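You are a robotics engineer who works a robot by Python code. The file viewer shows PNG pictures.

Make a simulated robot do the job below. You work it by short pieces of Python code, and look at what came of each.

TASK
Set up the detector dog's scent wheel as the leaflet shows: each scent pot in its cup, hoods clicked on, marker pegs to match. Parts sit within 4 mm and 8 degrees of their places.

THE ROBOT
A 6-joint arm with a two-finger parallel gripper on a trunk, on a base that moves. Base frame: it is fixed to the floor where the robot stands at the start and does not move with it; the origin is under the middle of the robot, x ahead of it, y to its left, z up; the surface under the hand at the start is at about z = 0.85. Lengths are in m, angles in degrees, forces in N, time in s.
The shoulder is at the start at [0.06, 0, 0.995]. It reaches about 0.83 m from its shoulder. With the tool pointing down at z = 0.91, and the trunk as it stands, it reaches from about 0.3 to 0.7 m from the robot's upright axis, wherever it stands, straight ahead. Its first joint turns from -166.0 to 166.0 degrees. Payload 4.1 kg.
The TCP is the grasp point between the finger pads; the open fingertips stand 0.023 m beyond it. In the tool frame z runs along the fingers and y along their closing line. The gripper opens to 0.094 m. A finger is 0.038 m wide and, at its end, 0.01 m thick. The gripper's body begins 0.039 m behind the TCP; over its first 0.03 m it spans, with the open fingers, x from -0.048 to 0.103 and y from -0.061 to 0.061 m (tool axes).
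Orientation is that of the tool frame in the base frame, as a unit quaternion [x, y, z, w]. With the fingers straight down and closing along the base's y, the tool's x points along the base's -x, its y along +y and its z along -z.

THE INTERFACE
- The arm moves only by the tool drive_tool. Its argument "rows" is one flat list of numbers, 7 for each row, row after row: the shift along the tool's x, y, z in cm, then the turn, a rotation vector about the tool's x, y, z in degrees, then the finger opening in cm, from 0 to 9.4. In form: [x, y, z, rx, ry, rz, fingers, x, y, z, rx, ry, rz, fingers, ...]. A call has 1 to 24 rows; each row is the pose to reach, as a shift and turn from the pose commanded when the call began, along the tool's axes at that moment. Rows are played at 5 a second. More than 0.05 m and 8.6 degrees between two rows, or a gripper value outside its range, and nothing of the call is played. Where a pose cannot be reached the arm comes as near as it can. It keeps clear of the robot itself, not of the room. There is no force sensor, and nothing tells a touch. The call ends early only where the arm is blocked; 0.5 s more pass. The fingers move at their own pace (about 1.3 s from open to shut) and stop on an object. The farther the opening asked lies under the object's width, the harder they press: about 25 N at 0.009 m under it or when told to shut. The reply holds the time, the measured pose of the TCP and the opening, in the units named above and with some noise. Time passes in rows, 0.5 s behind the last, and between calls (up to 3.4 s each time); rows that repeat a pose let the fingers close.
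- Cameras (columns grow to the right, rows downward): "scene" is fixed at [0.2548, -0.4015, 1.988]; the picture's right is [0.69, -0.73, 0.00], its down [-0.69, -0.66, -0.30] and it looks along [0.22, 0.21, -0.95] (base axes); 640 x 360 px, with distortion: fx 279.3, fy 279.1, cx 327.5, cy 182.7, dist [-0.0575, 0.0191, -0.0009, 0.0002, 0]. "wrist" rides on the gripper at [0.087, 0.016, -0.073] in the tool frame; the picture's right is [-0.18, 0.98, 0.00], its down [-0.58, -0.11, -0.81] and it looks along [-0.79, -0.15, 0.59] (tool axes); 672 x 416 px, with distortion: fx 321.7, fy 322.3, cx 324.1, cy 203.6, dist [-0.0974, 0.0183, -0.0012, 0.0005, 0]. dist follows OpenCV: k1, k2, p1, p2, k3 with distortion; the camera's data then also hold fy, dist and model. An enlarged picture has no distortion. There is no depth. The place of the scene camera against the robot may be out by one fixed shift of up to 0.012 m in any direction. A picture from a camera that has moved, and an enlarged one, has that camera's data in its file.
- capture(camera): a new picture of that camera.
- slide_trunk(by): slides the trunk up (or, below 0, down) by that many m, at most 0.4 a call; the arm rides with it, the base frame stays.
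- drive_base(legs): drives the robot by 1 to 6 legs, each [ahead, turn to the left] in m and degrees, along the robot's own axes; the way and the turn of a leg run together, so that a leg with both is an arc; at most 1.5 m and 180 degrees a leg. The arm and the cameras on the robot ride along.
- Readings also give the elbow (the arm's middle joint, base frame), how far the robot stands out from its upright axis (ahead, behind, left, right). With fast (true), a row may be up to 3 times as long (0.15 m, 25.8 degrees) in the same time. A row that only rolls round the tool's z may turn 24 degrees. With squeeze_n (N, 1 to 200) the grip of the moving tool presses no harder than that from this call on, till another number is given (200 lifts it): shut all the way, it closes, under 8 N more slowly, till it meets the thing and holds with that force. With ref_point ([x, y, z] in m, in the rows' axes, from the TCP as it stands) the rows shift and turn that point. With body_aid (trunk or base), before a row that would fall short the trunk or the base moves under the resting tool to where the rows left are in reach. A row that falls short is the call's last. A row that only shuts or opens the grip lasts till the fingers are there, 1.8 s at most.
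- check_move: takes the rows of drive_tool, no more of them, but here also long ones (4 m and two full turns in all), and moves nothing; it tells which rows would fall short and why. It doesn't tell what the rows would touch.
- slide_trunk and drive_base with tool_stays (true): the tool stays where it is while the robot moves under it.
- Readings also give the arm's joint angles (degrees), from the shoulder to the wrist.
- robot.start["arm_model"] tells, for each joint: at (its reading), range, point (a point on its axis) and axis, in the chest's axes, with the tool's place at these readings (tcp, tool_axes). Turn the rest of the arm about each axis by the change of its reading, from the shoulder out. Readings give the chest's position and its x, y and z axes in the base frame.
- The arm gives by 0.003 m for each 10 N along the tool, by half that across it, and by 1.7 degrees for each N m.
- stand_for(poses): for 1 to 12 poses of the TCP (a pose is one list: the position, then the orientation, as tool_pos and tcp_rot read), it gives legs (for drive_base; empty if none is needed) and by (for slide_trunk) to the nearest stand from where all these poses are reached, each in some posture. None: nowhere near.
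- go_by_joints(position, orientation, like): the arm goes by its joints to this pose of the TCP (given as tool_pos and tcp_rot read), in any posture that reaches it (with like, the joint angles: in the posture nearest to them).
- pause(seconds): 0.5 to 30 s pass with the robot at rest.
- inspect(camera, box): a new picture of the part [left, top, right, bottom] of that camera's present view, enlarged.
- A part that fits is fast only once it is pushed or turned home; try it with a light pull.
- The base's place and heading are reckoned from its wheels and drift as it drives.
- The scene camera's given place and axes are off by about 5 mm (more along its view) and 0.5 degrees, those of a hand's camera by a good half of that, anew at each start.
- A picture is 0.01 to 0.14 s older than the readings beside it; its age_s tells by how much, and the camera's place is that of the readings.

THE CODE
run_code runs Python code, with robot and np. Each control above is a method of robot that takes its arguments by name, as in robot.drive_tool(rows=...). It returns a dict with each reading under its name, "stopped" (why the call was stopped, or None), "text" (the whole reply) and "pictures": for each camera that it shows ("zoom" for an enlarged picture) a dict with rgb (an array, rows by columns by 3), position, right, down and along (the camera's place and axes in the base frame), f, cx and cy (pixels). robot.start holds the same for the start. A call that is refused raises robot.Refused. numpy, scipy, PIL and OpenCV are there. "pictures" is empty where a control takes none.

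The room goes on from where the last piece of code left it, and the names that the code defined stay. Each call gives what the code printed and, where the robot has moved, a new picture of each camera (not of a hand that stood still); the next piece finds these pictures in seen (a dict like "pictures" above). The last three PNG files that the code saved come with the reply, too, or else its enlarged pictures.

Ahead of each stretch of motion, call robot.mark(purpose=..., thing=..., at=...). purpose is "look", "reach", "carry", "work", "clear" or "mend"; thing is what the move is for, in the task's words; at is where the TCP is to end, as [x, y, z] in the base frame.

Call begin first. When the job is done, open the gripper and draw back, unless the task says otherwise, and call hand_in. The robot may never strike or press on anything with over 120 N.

Request:
begin()

```text
The code runs in /workdir/runs/start0.
t: 0.0
tool_pos: [0.4113, 0.2285, 1.1584]
tcp_rot: [0.0, 1.0, 0.0, 0.0]
opening: 0.094
joint angles: [-33.0, 8.7, 0.0, 81.2, 0.0, 90.1, 33.0]
elbow: [0.1306, 0.0438, 1.2964]
trunk travel left (down, up): [-0.425, 0.165]
robot x, y, heading: [0.0019, 0.0044, -0.2]
stands out: [0.464, 0.255, 0.29, 0.268]
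chest position: [-0.0001, 0.0001, 0.994]
chest axes: [[1.0, 0.0, 0.0], [0.0, 1.0, -0.0001], [0.0, 0.0001, 1.0]]
at 0 s; pictures: scene, wrist
```

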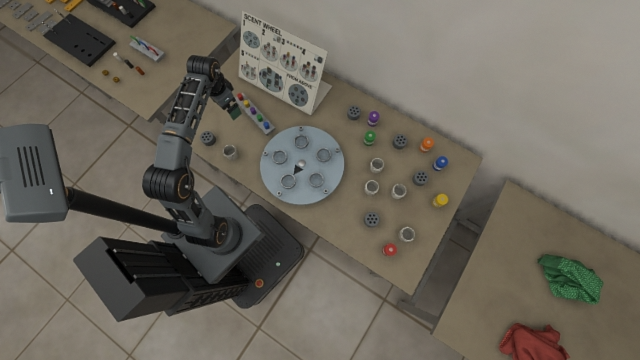

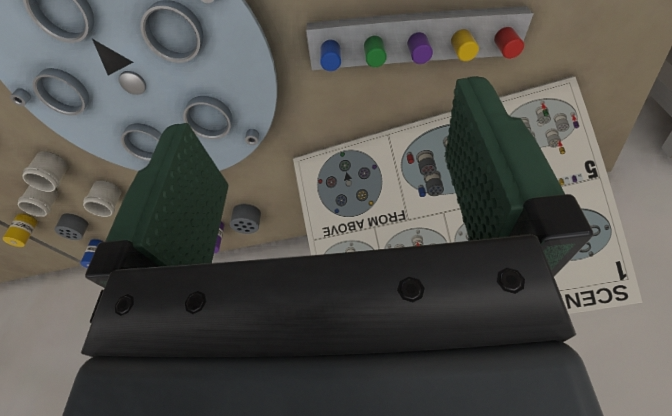

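```python
from PIL import Image
print(robot.start.keys())
print(robot.start['arm_model'])
for k,v in robot.start['pictures'].items():
    print(k,{a:b for a,b in v.items() if a!='rgb'})
r=robot.inspect(camera='scene',box=[230,5,340,120])
print(r['text'])
z=r['pictures']['zoom'];print({a:b for a,b in z.items() if a!='rgb'}, z['rgb'].shape)
Image.fromarray(z['rgb']).save('leaf.png')
r=robot.inspect(camera='scene',box=[340,95,460,265]);Image.fromarray(r['pictures']['zoom']['rgb']).save('parts.png')
r=robot.inspect(camera='scene',box=[190,85,350,215]);Image.fromarray(r['pictures']['zoom']['rgb']).save('wheel.png')
```

```text
dict_keys(['stopped', 'text', 't', 'tool_pos', 'tcp_rot', 'opening', 'joint angles', 'elbow', 'trunk travel left (down, up)', 'robot x, y, heading', 'stands out', 'chest position', 'chest axes', 'pictures', 'arm_model'])
{'at': [-33.04, 8.72, 0.0, 81.16, 0.0, 90.11, 33.04], 'range': [[-164.0, 164.0], [-84.0, 118.0], [0.0, 0.0], [2.0, 147.0], [-164.0, 164.0], [-115.0, 115.0], [-172.0, 172.0]], 'point': [[0.06, -0.0001, -0.1608], [0.06, -0.0001, 0.0001], [0.0719, 0.0076, 0.0926], [0.1297, 0.0452, 0.3031], [0.22, 0.1039, 0.3396], [0.412, 0.2288, 0.34], [0.412, 0.2288, 0.27]], 'axis': [[0.0, 0.0001, -1.0], [-0.5452, 0.8383, 0.0001], [0.0, 0.0, 0.0], [-0.5452, 0.8383, 0.0001], [0.8383, 0.5452, 0.002], [-0.5452, 0.8383, 0.0], [0.0, 0.0001, -1.0]], 'slides': [False, False, False, False, False, False, False], 'tcp': [0.412, 0.2288, 0.163], 'tool_axes': [[-1.0, 0.0, 0.0], [0.0, 1.0, 0.0001], [0.0, 0.0001, -1.0]]}
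scene {'position': array([ 0.2548, -0.4015,  1.988 ]), 'right': array([ 0.6872, -0.7265,  0.    ]), 'down': array([-0.6927, -0.6553, -0.3012]), 'along': array([ 0.2188,  0.207 , -0.9536]), 'f': 279.3, 'cx': 327.5, 'cy': 182.7, 'fy': 279.1, 'dist': array([-0.0575,  0.0191, -0.0009,  0.0002,  0.    ]), 'model': 'radial', 'age_s': 0.088}
wrist {'position': array([0.3257, 0.2455, 1.2295]), 'right': array([1.855e-01, 9.826e-01, 1.000e-04]), 'down': array([ 0.5812, -0.1098,  0.8062]), 'along': array([ 0.7923, -0.1495, -0.5915]), 'f': 321.7, 'cx': 324.1, 'cy': 203.6, 'fy': 322.3, 'dist': array([-0.0974,  0.0183, -0.0012,  0.0005,  0.    ]), 'model': 'radial', 'age_s': 0.101}
3.00 times; it has an f, cx and cy of its own
{'position': array([ 0.2548, -0.4015,  1.988 ]), 'right': array([ 0.6872, -0.7265,  0.    ]), 'down': array([-0.6927, -0.6553, -0.3012]), 'along': array([ 0.2188,  0.207 , -0.9536]), 'f': 838.7, 'cx': 450.9, 'cy': 547.2, 'age_s': 0.088} (358, 640, 3)
at 0 s; pictures: leaf.png, parts.png, wheel.png
```

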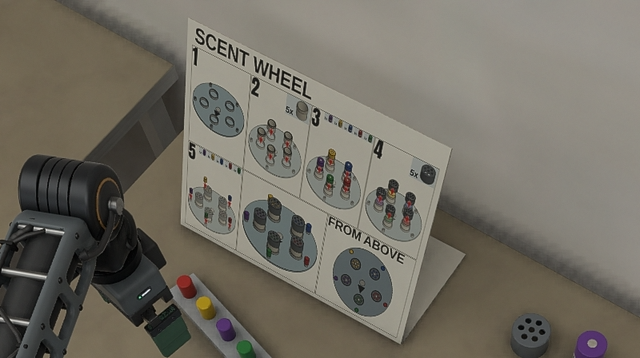

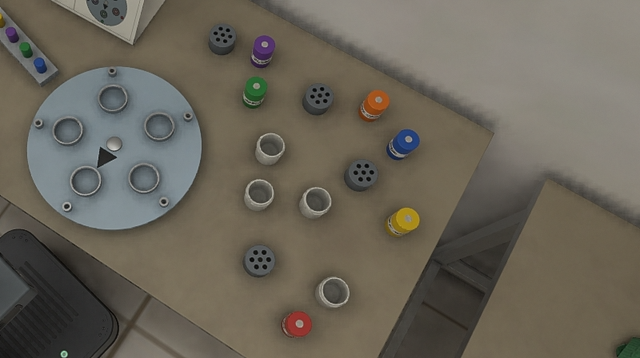

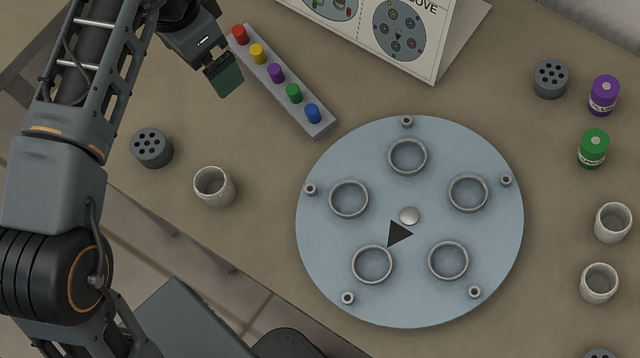

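```python
def insp(cam,box,name=None,scale=1):
    r=robot.inspect(camera=cam,box=box)
    z=r['pictures']['zoom']
    if name:
        im=Image.fromarray(z['rgb'])
        if scale!=1: im=im.resize((int(im.width*scale),int(im.height*scale)),Image.LANCZOS)
        im.save(name)
    print(r['text'], z['f'],z['cx'],z['cy'],z['rgb'].shape)
    return z
l1=insp('scene',[238,15,328,70],'l1.png',2)
l2=insp('scene',[238,55,328,115],'l2.png',2)
l3=insp('wrist',[290,130,420,245],'l3.png',2)
```

```text
6.19 times; it has an f, cx and cy of its own 1728.5 601.7 1061.8 (358, 640, 3)
5.80 times; it has an f, cx and cy of its own 1620.3 582.4 752.6 (358, 640, 3)
3.58 times; it has an f, cx and cy of its own 1152.1 223.6 266.4 (416, 672, 3)
at 0 s; pictures: l1.png, l2.png, l3.png
```

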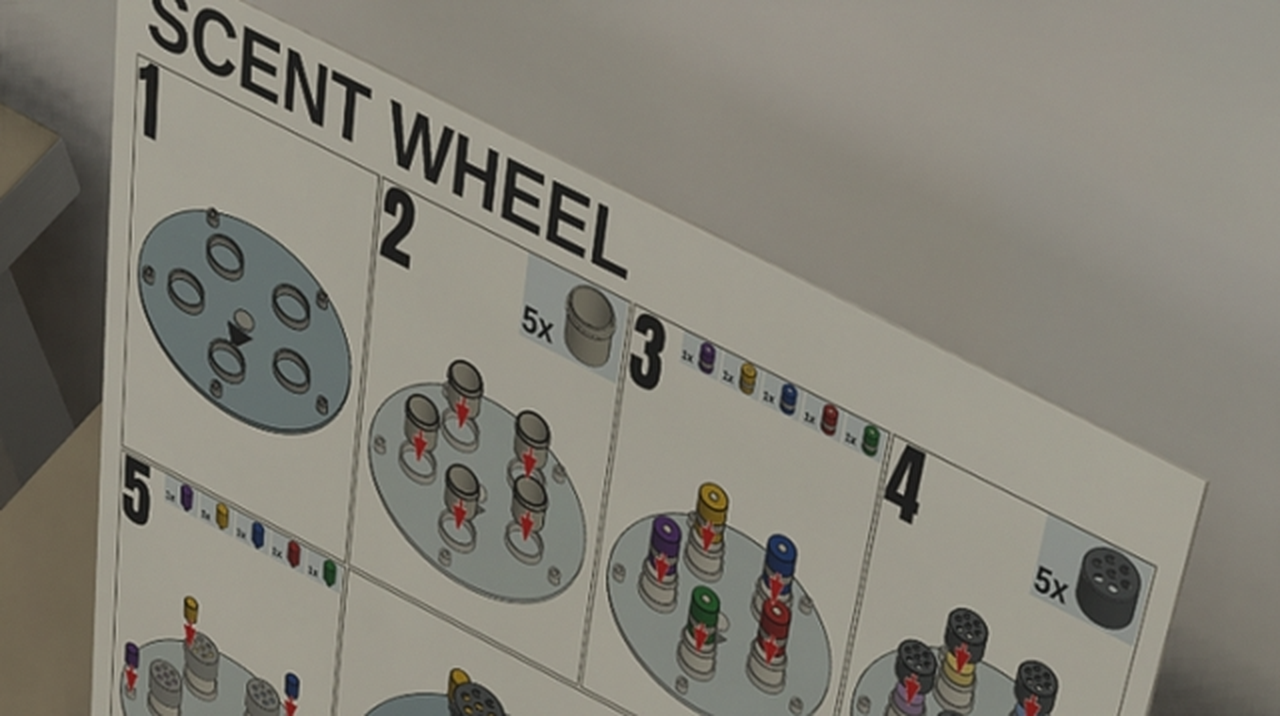

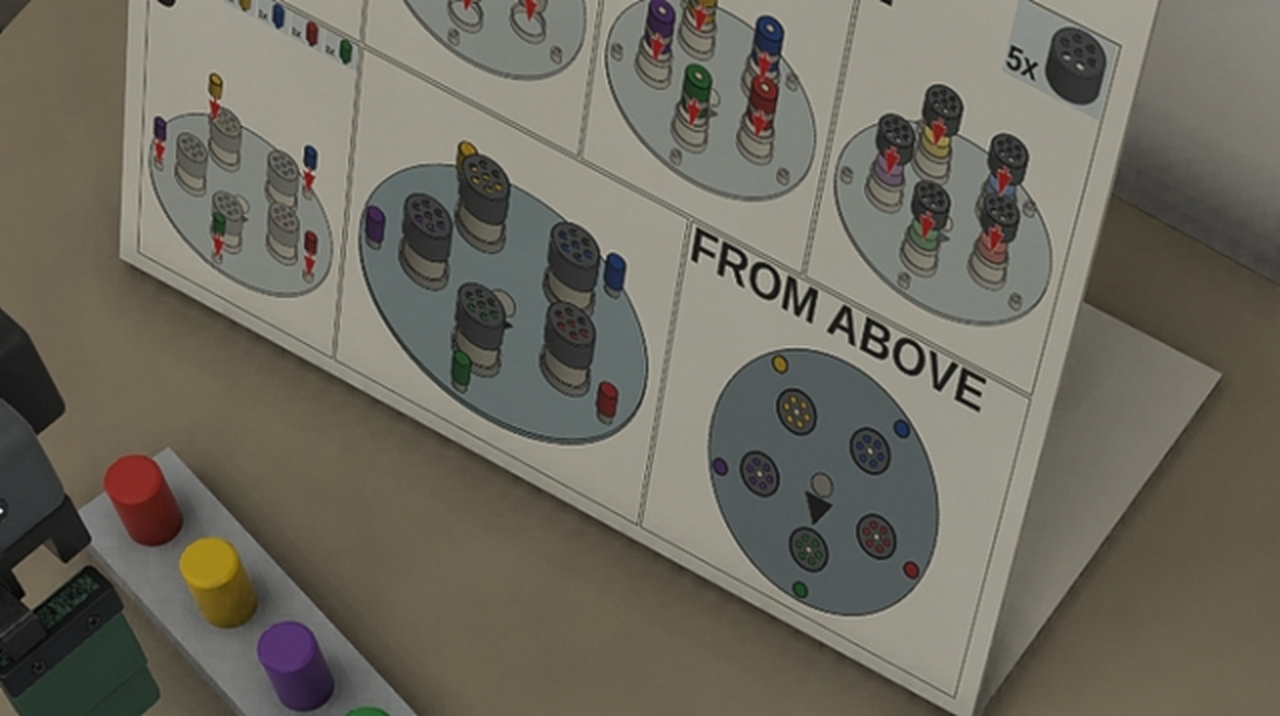

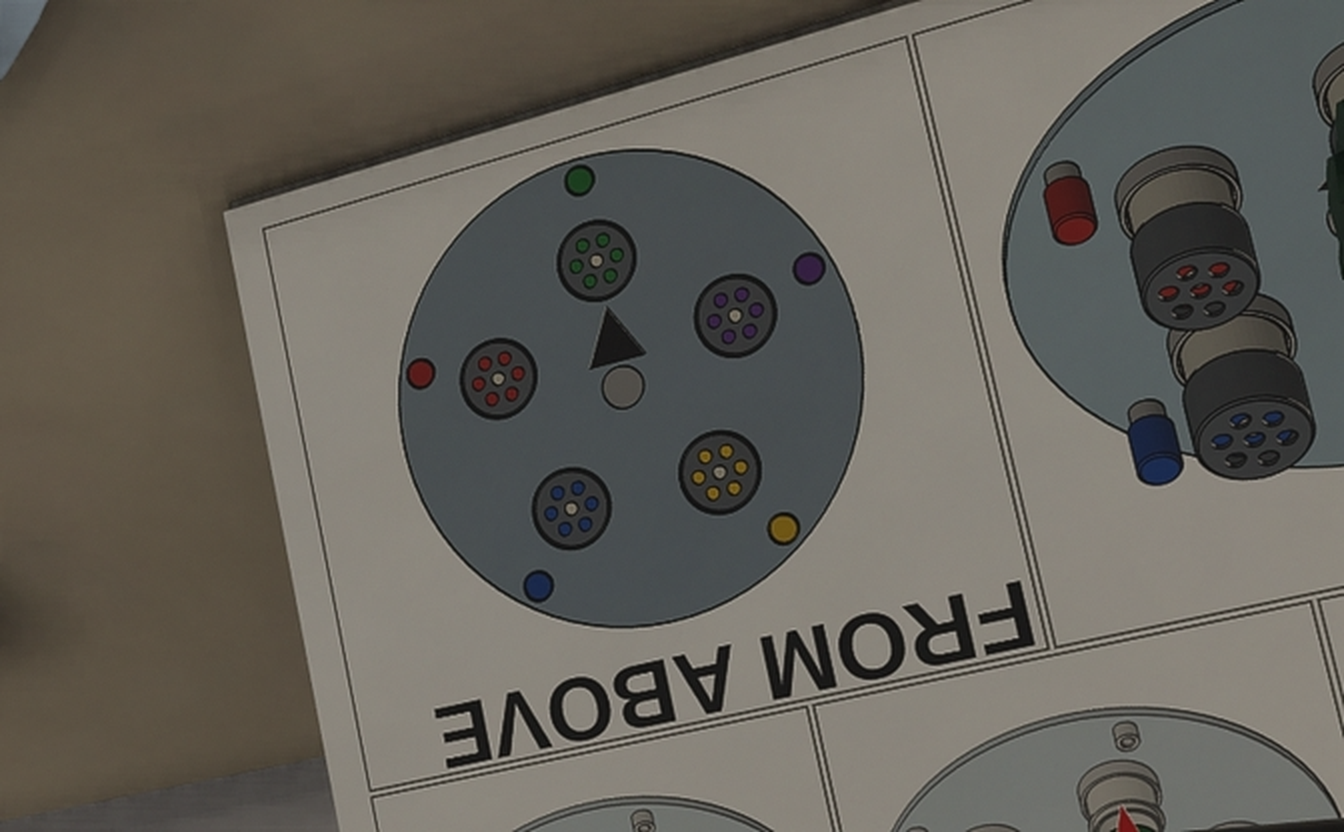

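```python
Z={}
Z['wheel']=insp('scene',[255,120,350,210],'a.png',2)
Z['wpegs']=insp('wrist',[300,0,540,90],'b.png',2)
Z['wwheel']=insp('wrist',[0,0,290,180],'c.png',2)
```

```text
3.95 times; it has an f, cx and cy of its own 1104.2 419.4 249.6 (358, 640, 3)
2.60 times; it has an f, cx and cy of its own 835.6 65.3 640.9 (416, 672, 3)
2.02 times; it has an f, cx and cy of its own 649.7 740.9 463.0 (416, 672, 3)
at 0 s; pictures: a.png, b.png, c.png
```

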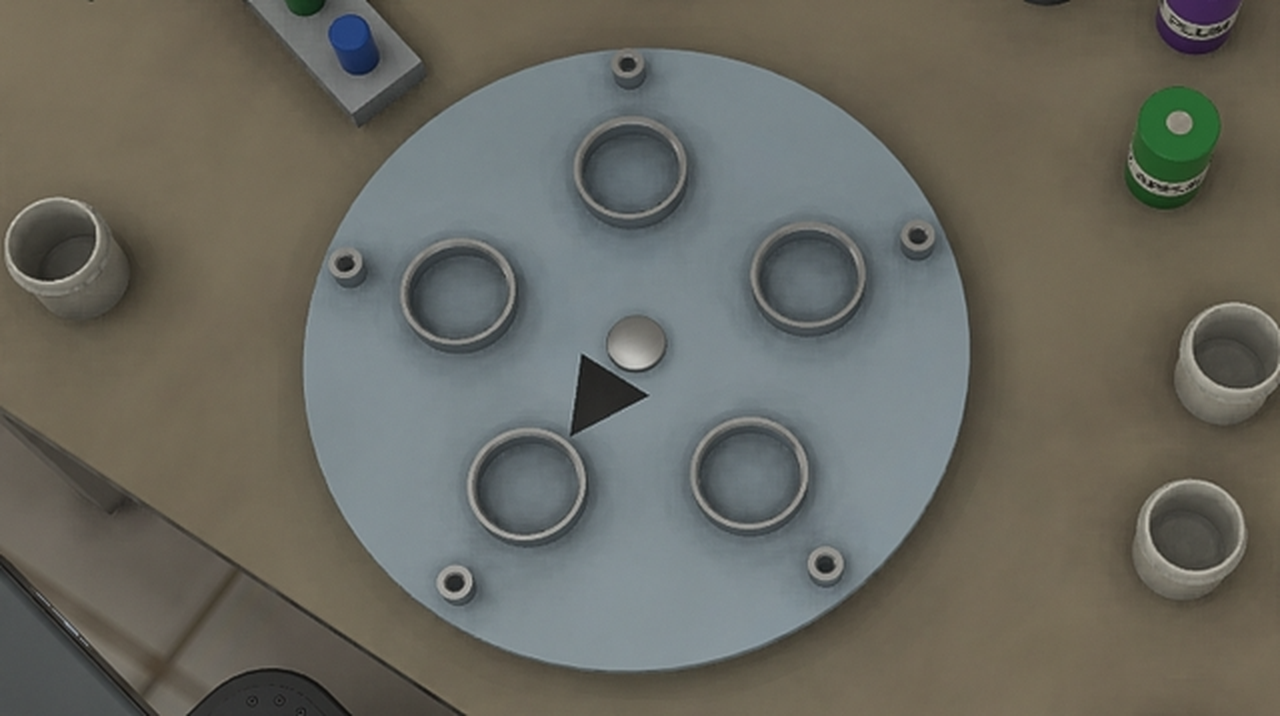

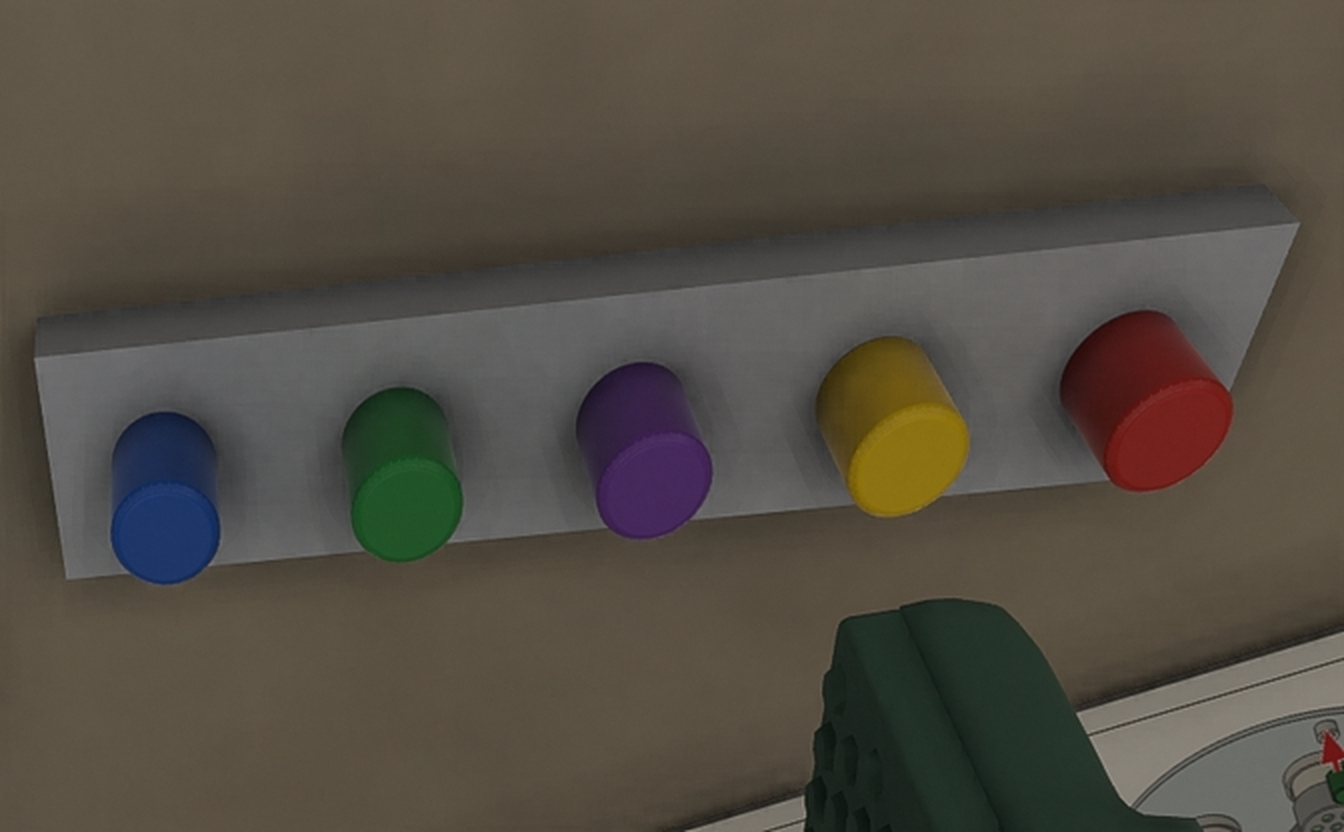

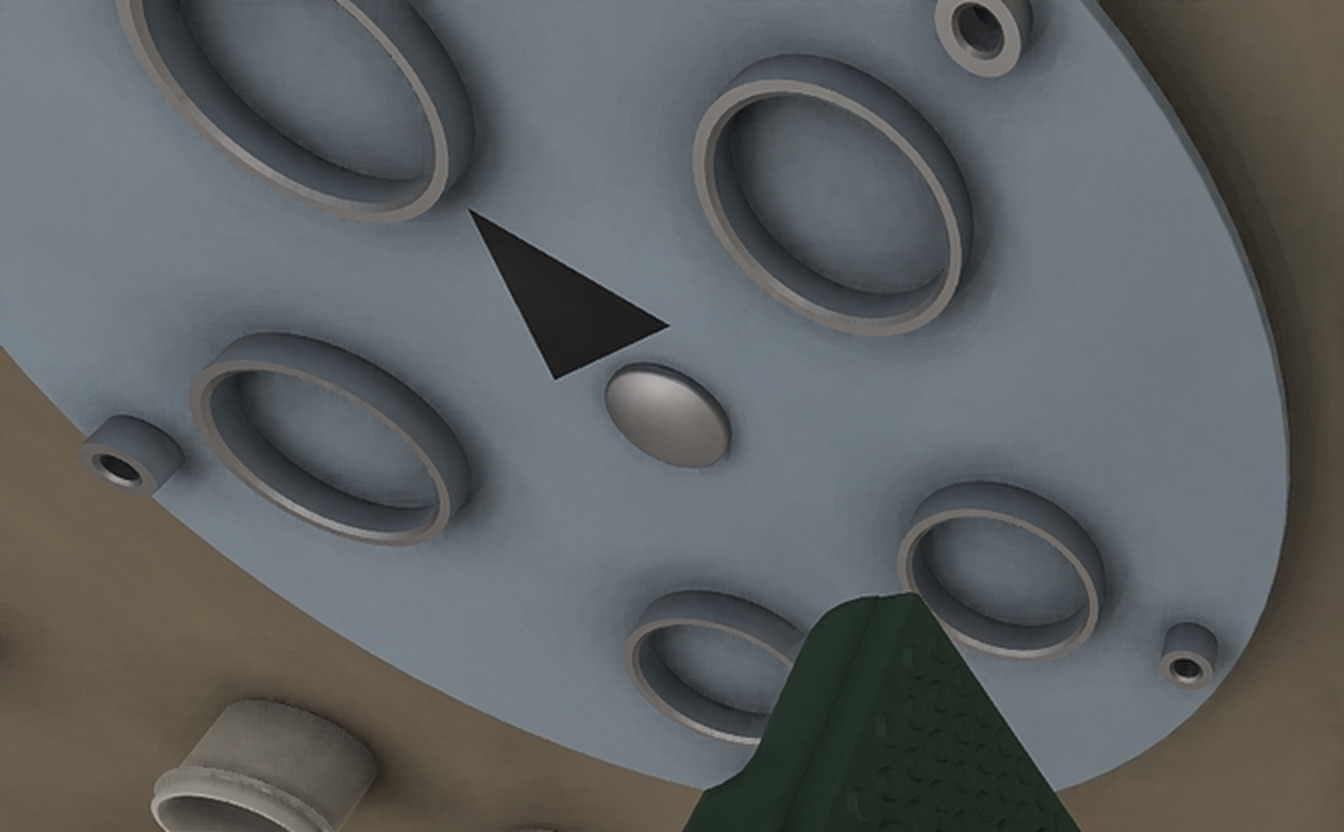

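```python
Z['p1']=insp('scene',[340,100,450,160],'a.png',2)
Z['p2']=insp('scene',[350,150,455,210],'b.png',2)
Z['p3']=insp('scene',[345,203,450,263],'c.png',2)
```

```text
5.73 times; it has an f, cx and cy of its own 1600.3 -71.9 484.3 (358, 640, 3)
5.90 times; it has an f, cx and cy of its own 1647.8 -127.2 195.1 (358, 640, 3)
5.84 times; it has an f, cx and cy of its own 1631.7 -94.7 -119.1 (358, 640, 3)
at 0 s; pictures: a.png, b.png, c.png
```

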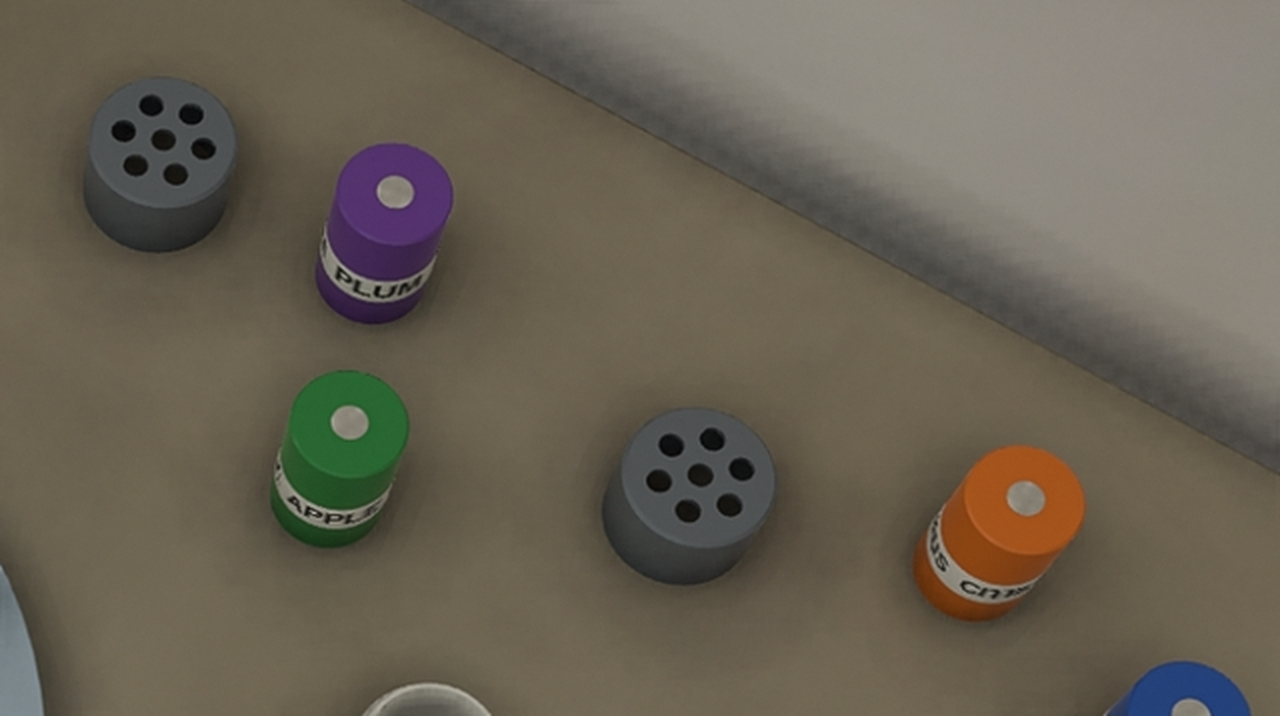

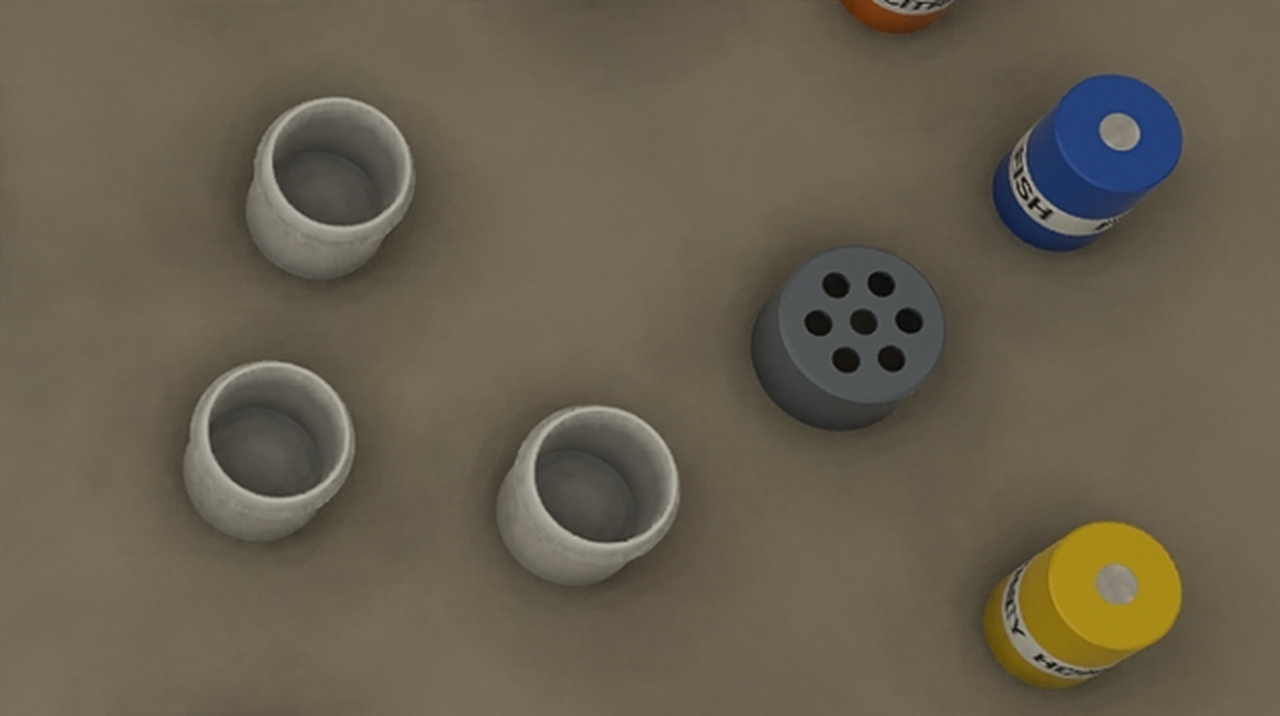

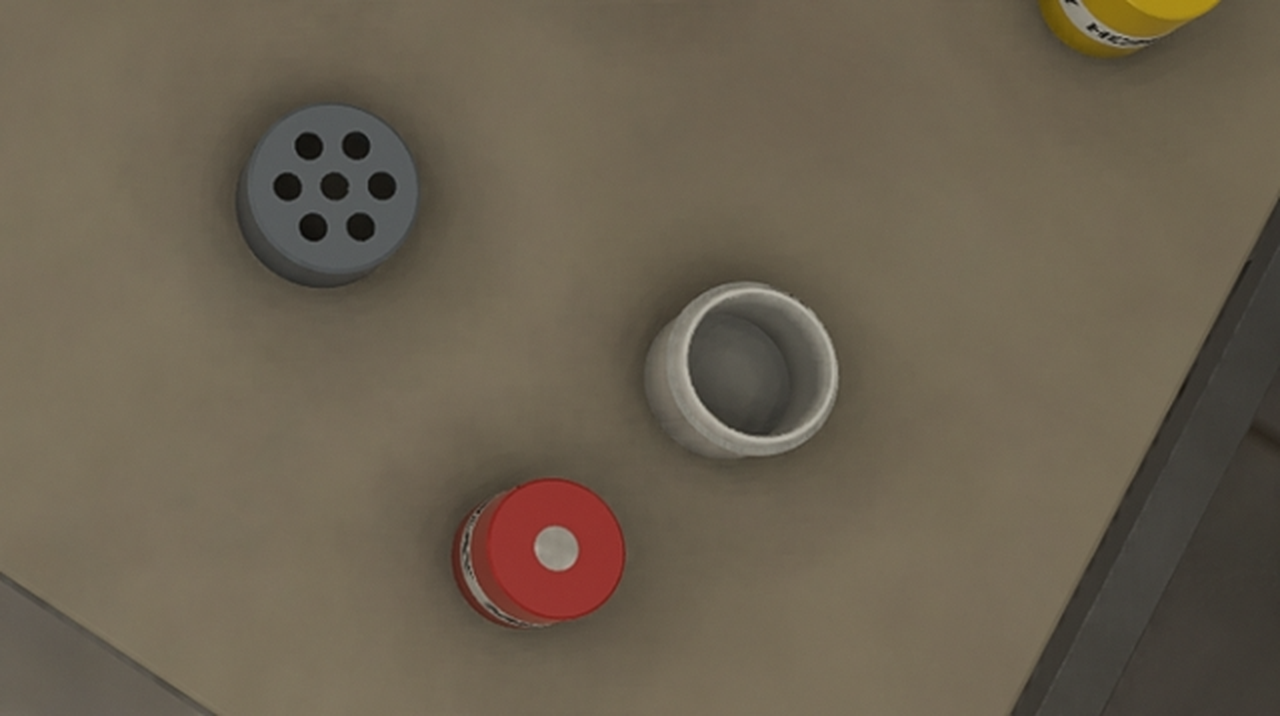

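```python
Z['p4']=insp('scene',[190,88,290,168],'a.png',2)
Z['w2']=insp('wrist',[0,145,130,275],'b.png',2)
Z['w3']=insp('wrist',[180,170,300,260],'c.png',2)
```

```text
4.38 times; it has an f, cx and cy of its own 1223.8 709.2 422.7 (358, 640, 3)
2.90 times; it has an f, cx and cy of its own 931.4 1148.0 185.7 (416, 672, 3)
4.53 times; it has an f, cx and cy of its own 1456.7 724.6 154.6 (416, 672, 3)
at 0 s; pictures: a.png, b.png, c.png
```

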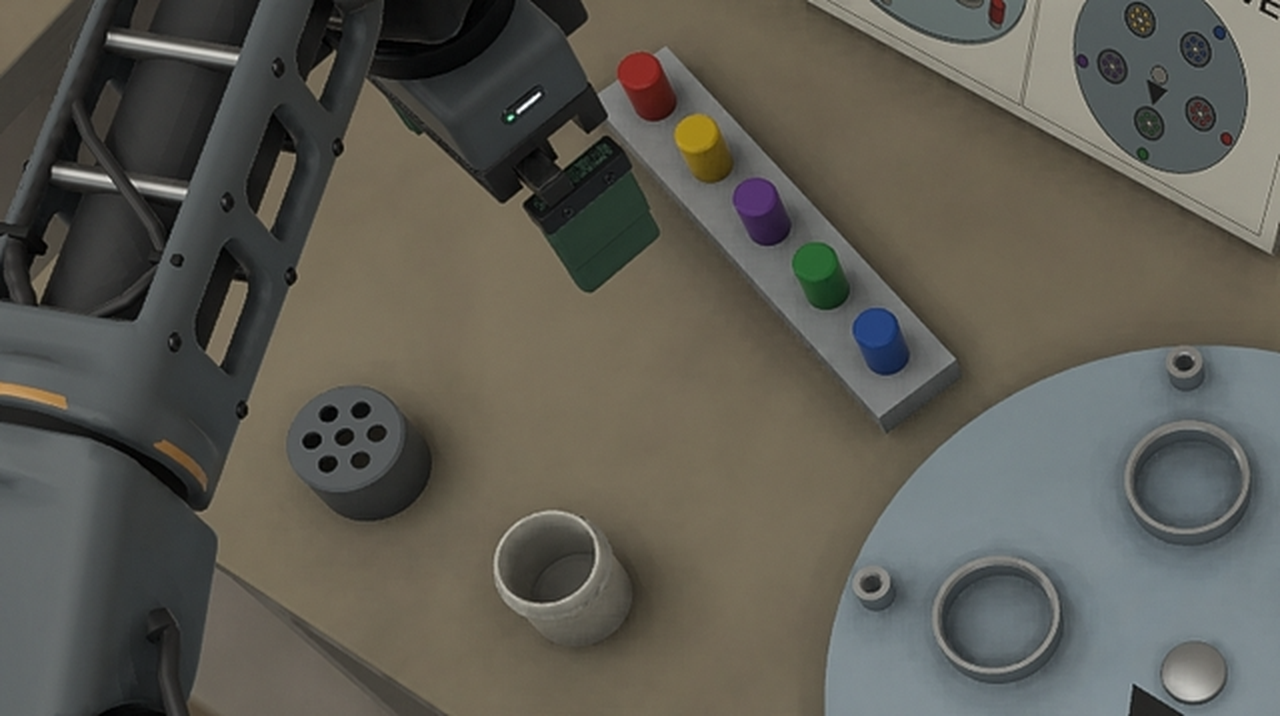

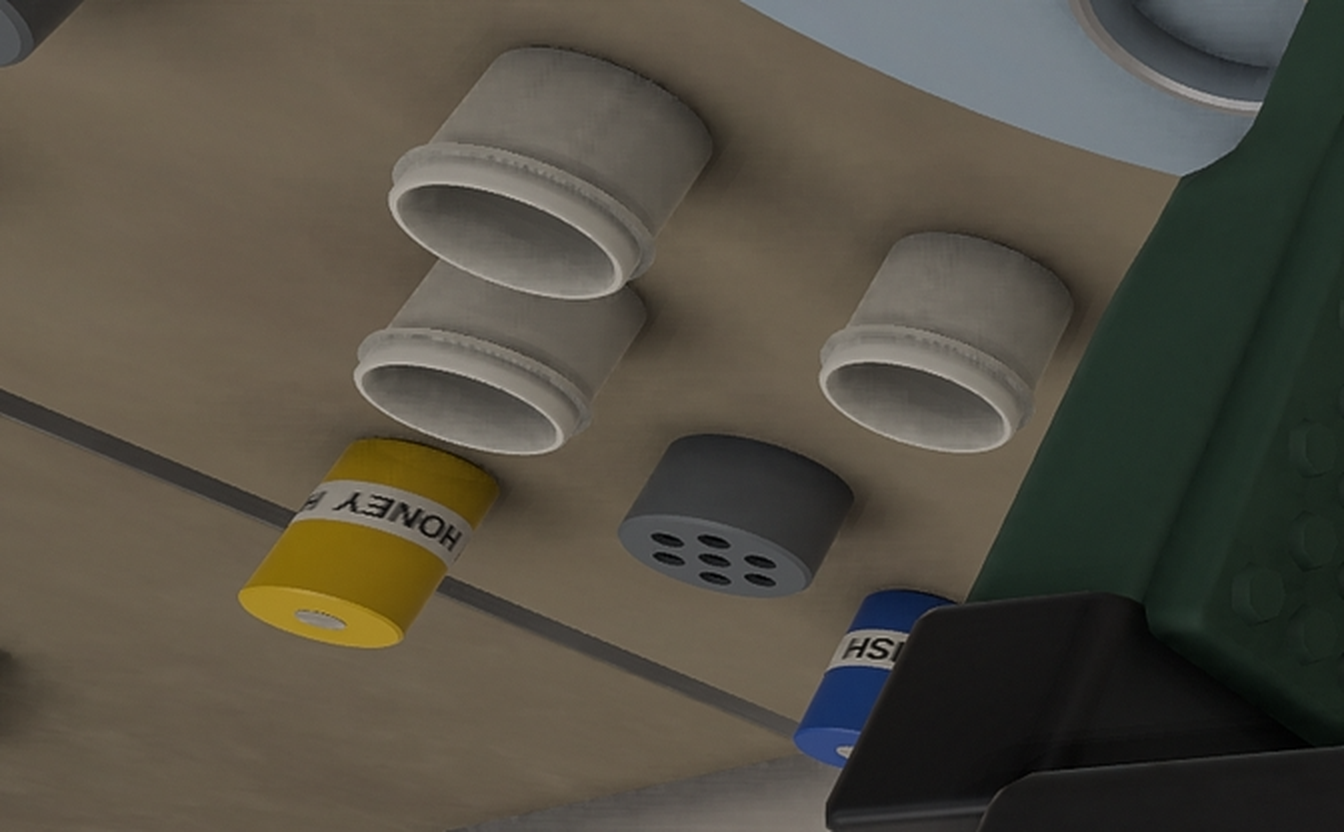

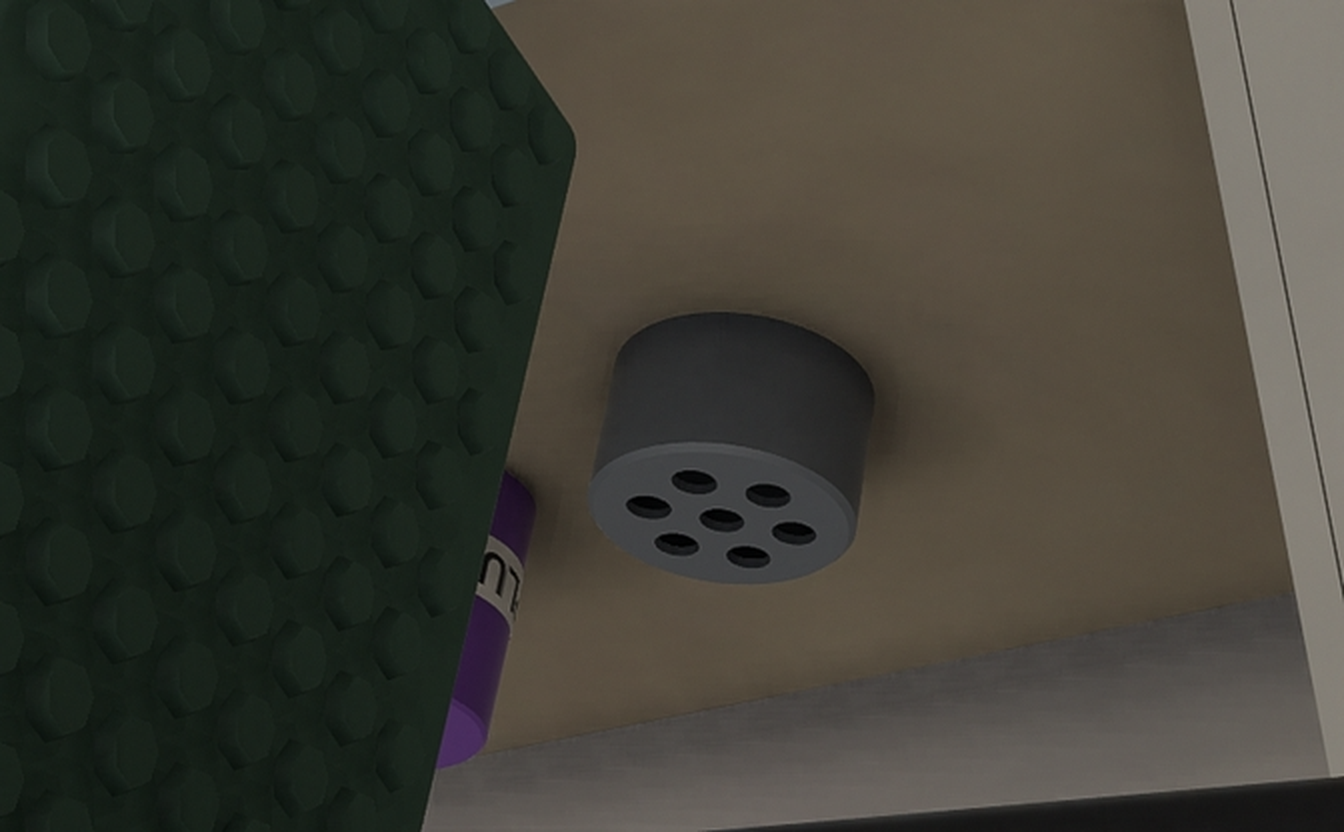

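```python
import cv2, pickle
from scipy.spatial.transform import Rotation as Rot
from scipy.optimize import least_squares
def ray(c,u,v):
    if 'dist' in c and c.get('dist') is not None:
        K=np.array([[c['f'],0,c['cx']],[0,c.get('fy',c['f']),c['cy']],[0,0,1]])
        p=cv2.undistortPointsIter(np.array([[[u,v]]],float),K,np.array(c['dist']),None,None,(3,50,1e-9))[0,0]
    else: p=[(u-c['cx'])/c['f'],(v-c['cy'])/c['f']]
    d=c['along']+p[0]*c['right']+p[1]*c['down']
    return np.array(c['position']),d/np.linalg.norm(d)
def ray2(c,u,v): return ray(c,(u+.5)/2-.5,(v+.5)/2-.5)
def tri(rays):
    A=np.zeros((3,3));b=np.zeros(3)
    for o,d in rays:
        M=np.eye(3)-np.outer(d,d);A+=M;b+=M@o
    p=np.linalg.solve(A,b)
    return p,[np.linalg.norm((np.eye(3)-np.outer(d,d))@(p-o)) for o,d in rays]
def onz(r,z):
    o,d=r;return o+d*(z-o[2])/d[2]
np.set_printoptions(precision=4,suppress=True,linewidth=150)
pairs={'tip':(('wheel',570,436),('wwheel',469,209)),'t2':(('wheel',582,353),('wwheel',670,325)),'t3':(('wheel',649,395),('wwheel',555,380)),
'sp':(('wheel',346,263),('wwheel',978,30)),'sy':(('wheel',628,65),('wwheel',1186,668)),'sr':(('wheel',826,563),('wwheel',118,467)),
'rp':(('wheel',459,292),('wwheel',828,207)),'ry':(('wheel',631,167),('wwheel',998,584)),'rr':(('wheel',749,473),('wwheel',321,452)),
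'pegb':(('p4',877,327),('wpegs',165,532)),'pegg':(('p4',815,261),('wpegs',406,510)),'pegp':(('p4',756,197),('wpegs',654,486)),'pegy':(('p4',697,133),('wpegs',908,460)),'pegr':(('p4',640,71),('wpegs',1168,435)),
'rack1':(('p4',882,420),('wpegs',35,358)),'rack2':(('p4',958,362),('wpegs',66,578)),'rack0':(('p4',886,433),('wpegs',38,318)),
'hood1':(('p1',163,139),('w3',722,519)),'hood3':(('p2',863,321),('w2',714,560)),'poty':(('p2',1117,583),('w2',321,619)),
'cup1':(('p2',339,163),('w2',916,404)),'cup2':(('p2',276,431),('w2',507,240)),'cup3':(('p2',603,476),('w2',461,407))}
for k,pp in pairs.items():
    p,e=tri([ray2(Z[n],u,v) for n,u,v in pp]);print(k,p,np.round(e,4))
```

```text
tip [ 0.4342 -0.0358  0.8885] [0.001 0.001]
t2 [ 0.4712 -0.0069  0.8879] [0.0013 0.0013]
t3 [ 0.4792 -0.0497  0.8881] [0.001 0.001]
sp [0.4179 0.116  0.9026] [0.0013 0.0013]
sy [0.6059 0.0913 0.8992] [0.0013 0.0013]
sr [ 0.4741 -0.1839  0.9   ] [0.001 0.001]
rp [0.4474 0.0607 0.9006] [0.0021 0.0021]
ry [0.5623 0.0459 0.8994] [0.0023 0.0023]
rr [ 0.4813 -0.1217  0.9002] [0.0015 0.0015]
pegb [0.5145 0.2183 0.8973] [0.0022 0.0022]
pegg [0.5185 0.2682 0.8979] [0.0021 0.0021]
pegp [0.5236 0.3186 0.896 ] [0.0019 0.0019]
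pegy [0.5285 0.3697 0.8944] [0.002 0.002]
pegr [0.5341 0.4214 0.8916] [0.0017 0.0017]
rack1 [0.4879 0.1952 0.8673] [0.0015 0.0015]
rack2 [0.5372 0.1909 0.8674] [0.0014 0.0014]
rack0 [0.4869 0.1958 0.8529] [0.0019 0.0019]
hood1 [ 0.8386 -0.0151  0.8839] [0.0018 0.0018]
hood3 [ 0.7981 -0.4314  0.8827] [0.0008 0.0008]
poty [ 0.7697 -0.5497  0.91  ] [0.0004 0.0004]
cup1 [ 0.7095 -0.26    0.8977] [0.0015 0.0015]
cup2 [ 0.6189 -0.3083  0.8988] [0.0009 0.0009]
cup3 [ 0.6846 -0.4005  0.8971] [0.0009 0.0009]
at 0 s; pictures: none, as the robot has not moved
```

```python
S0=robot.start['pictures']['scene'];W0=robot.start['pictures']['wrist']
for n,(u,v) in {'fl':(163,133),'fr':(412,293),'br':(483,156),'t2a':(506,179),'t2b':(433,337),'leafR':(313,115),'leafL':(239,77),'leafB':(331,86)}.items():
    print(n,onz(ray(S0,u,v),0.85))
Z['base']=insp('scene',[60,150,340,330],'a.png',2)
Z['leg']=insp('scene',[380,140,540,300],'b.png',2)
Z['leg2']=insp('scene',[110,60,260,200],'c.png',2)
```

```text
fl [0.1681 0.5634 0.85  ]
fr [ 0.4156 -0.6967  0.85  ]
br [ 1.0857 -0.5747  0.85  ]
t2a [ 1.0653 -0.7112  0.85  ]
t2b [ 0.348  -0.8523  0.85  ]
leafR [0.7092 0.1211 0.85  ]
leafL [0.6129 0.5372 0.85  ]
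leafB [0.8835 0.17   0.85  ]
1.90 times; it has an f, cx and cy of its own 531.5 574.1 64.1 (358, 640, 3)
2.16 times; it has an f, cx and cy of its own 604.2 24.9 94.7 (358, 640, 3)
2.47 times; it has an f, cx and cy of its own 690.2 682.1 313.7 (358, 640, 3)
at 0 s; pictures: a.png, b.png, c.png
```

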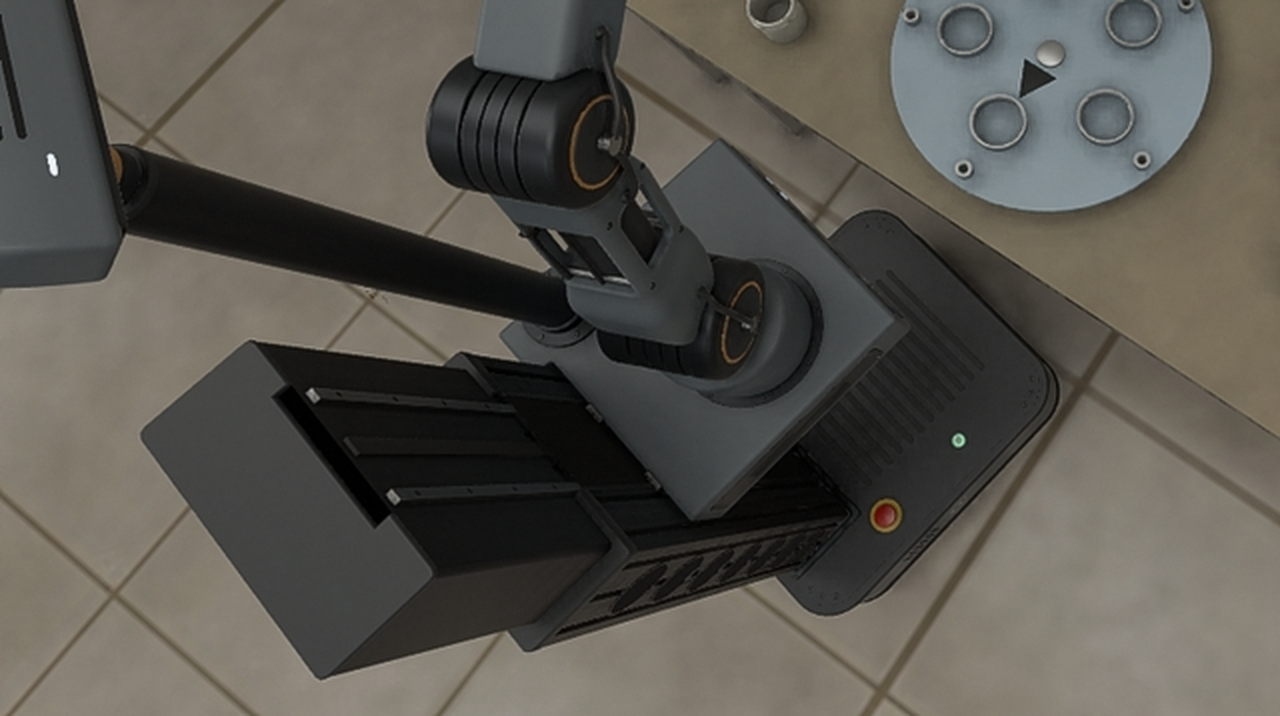

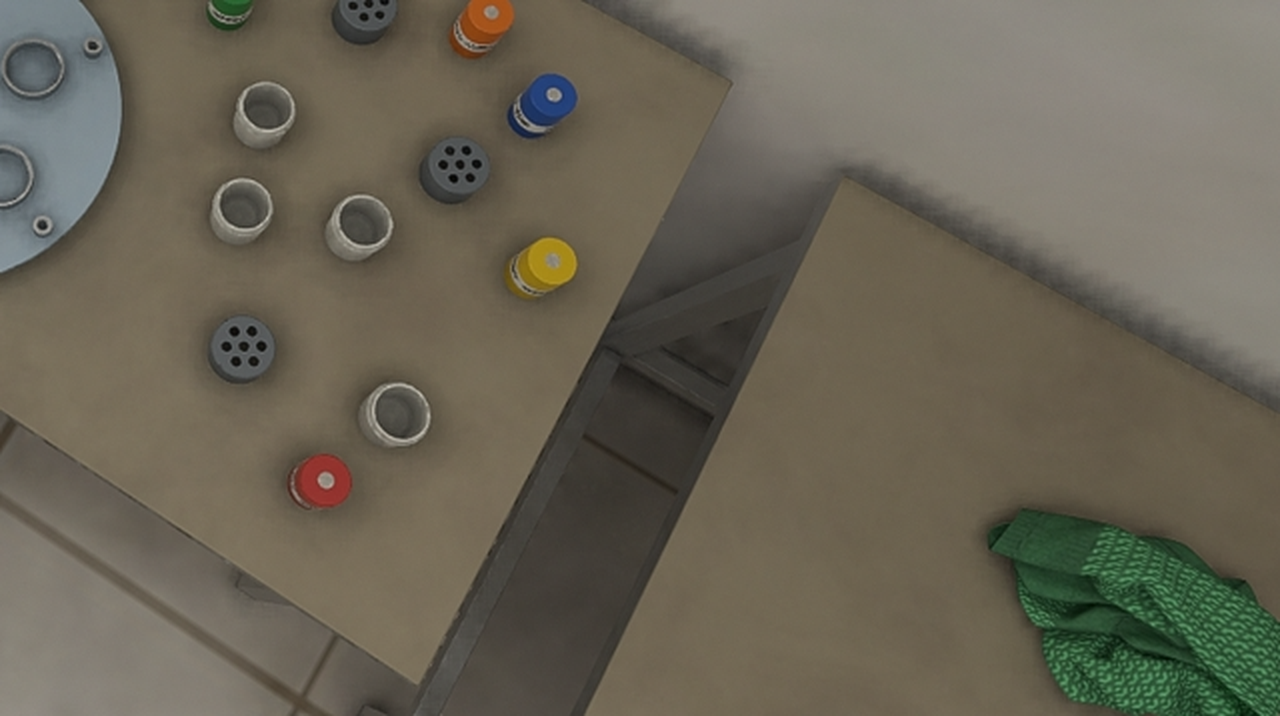

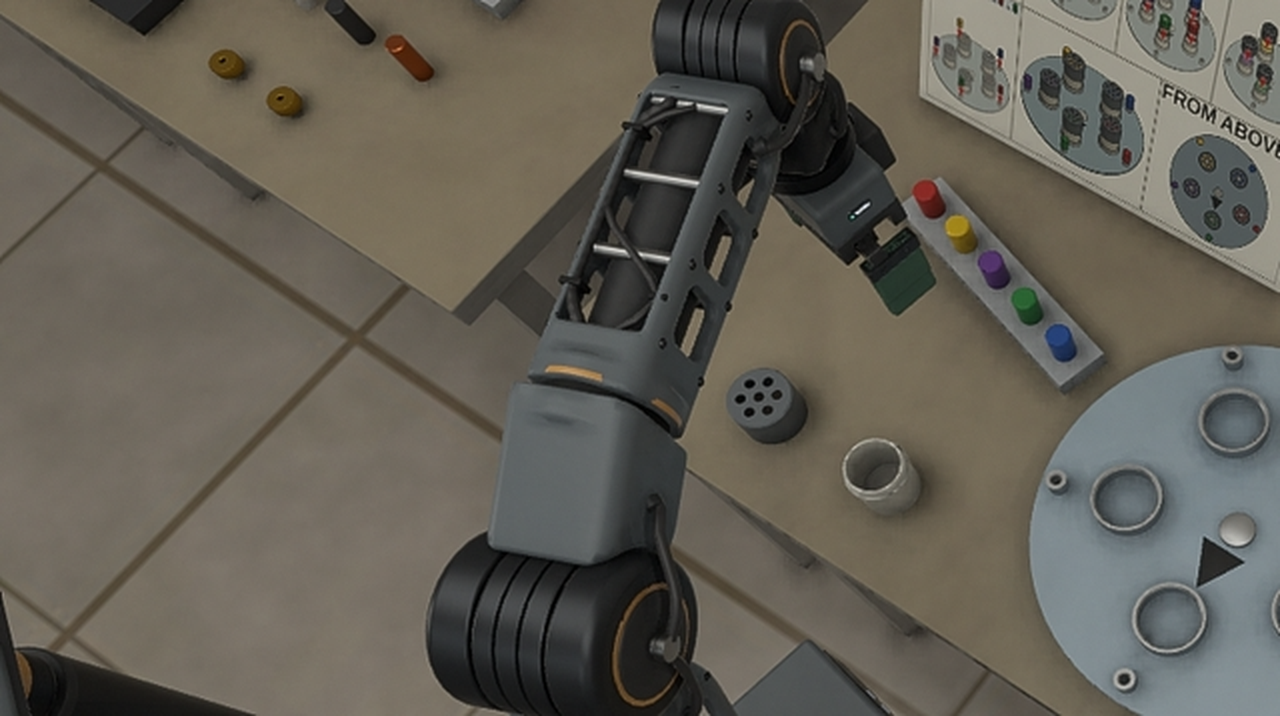

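```python
for u,v in [(720,140),(910,325),(697,517),(500,335)]: print('plate',onz(ray2(Z['base'],u,v),0.83))
for zz in (0.2,0.28):
  for u,v in [(880,205),(1068,388),(835,622)]: print('base',onz(ray2(Z['base'],u,v),zz))
for u,v in [(258,198),(808,568),(912,635),(165,148)]: print('foot',onz(ray2(Z['leg2'],u,v),0.0))
for u,v in [(237,585),(360,710)]: print('foot',onz(ray2(Z['leg'],u,v),0.0))
for u,v in [(455,312),(690,470)]: print('edge',onz(ray2(Z['leg2'],u,v),0.85))
for u,v in [(141,435),(250,341),(436,574),(320,679)]: print('col',onz(ray2(Z['base'],u,v),1.3))
Z['leg3']=insp('scene',[320,230,440,330],'a.png',2)
Z['leg4']=insp('scene',[185,145,275,205],'b.png',2)
Image.fromarray(S0['rgb']).resize((1920,1080),Image.LANCZOS).save('c.png')
```

```text
plate [0.1753 0.1952 0.83  ]
plate [ 0.182  -0.1156  0.83  ]
plate [-0.1004 -0.1006  0.83  ]
plate [-0.1285  0.1971  0.83  ]
base [0.2463 0.2285 0.2   ]
base [ 0.2507 -0.2234  0.2   ]
base [-0.2447 -0.2097  0.2   ]
base [0.2467 0.2003 0.28  ]
base [ 0.2509 -0.2314  0.28  ]
base [-0.2224 -0.2183  0.28  ]
foot [-0.0144  1.8957 -0.    ]
foot [0.195  0.7154 0.    ]
foot [0.2337 0.5182 0.    ]
foot [-0.0675  2.0955  0.    ]
foot [ 0.4409 -0.6273  0.    ]
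foot [ 0.4324 -0.8809  0.    ]
edge [0.1576 0.6736 0.85  ]
edge [0.2079 0.3872 0.85  ]
col [-0.1633  0.066   1.3   ]
col [-0.0849  0.067   1.3   ]
col [-0.0842 -0.1342  1.3   ]
col [-0.1641 -0.1323  1.3   ]
3.46 times; it has an f, cx and cy of its own 966.0 134.0 -164.2 (358, 640, 3)
5.88 times; it has an f, cx and cy of its own 1643.2 900.2 224.9 (358, 640, 3)
at 0 s; pictures: a.png, b.png, c.png
```

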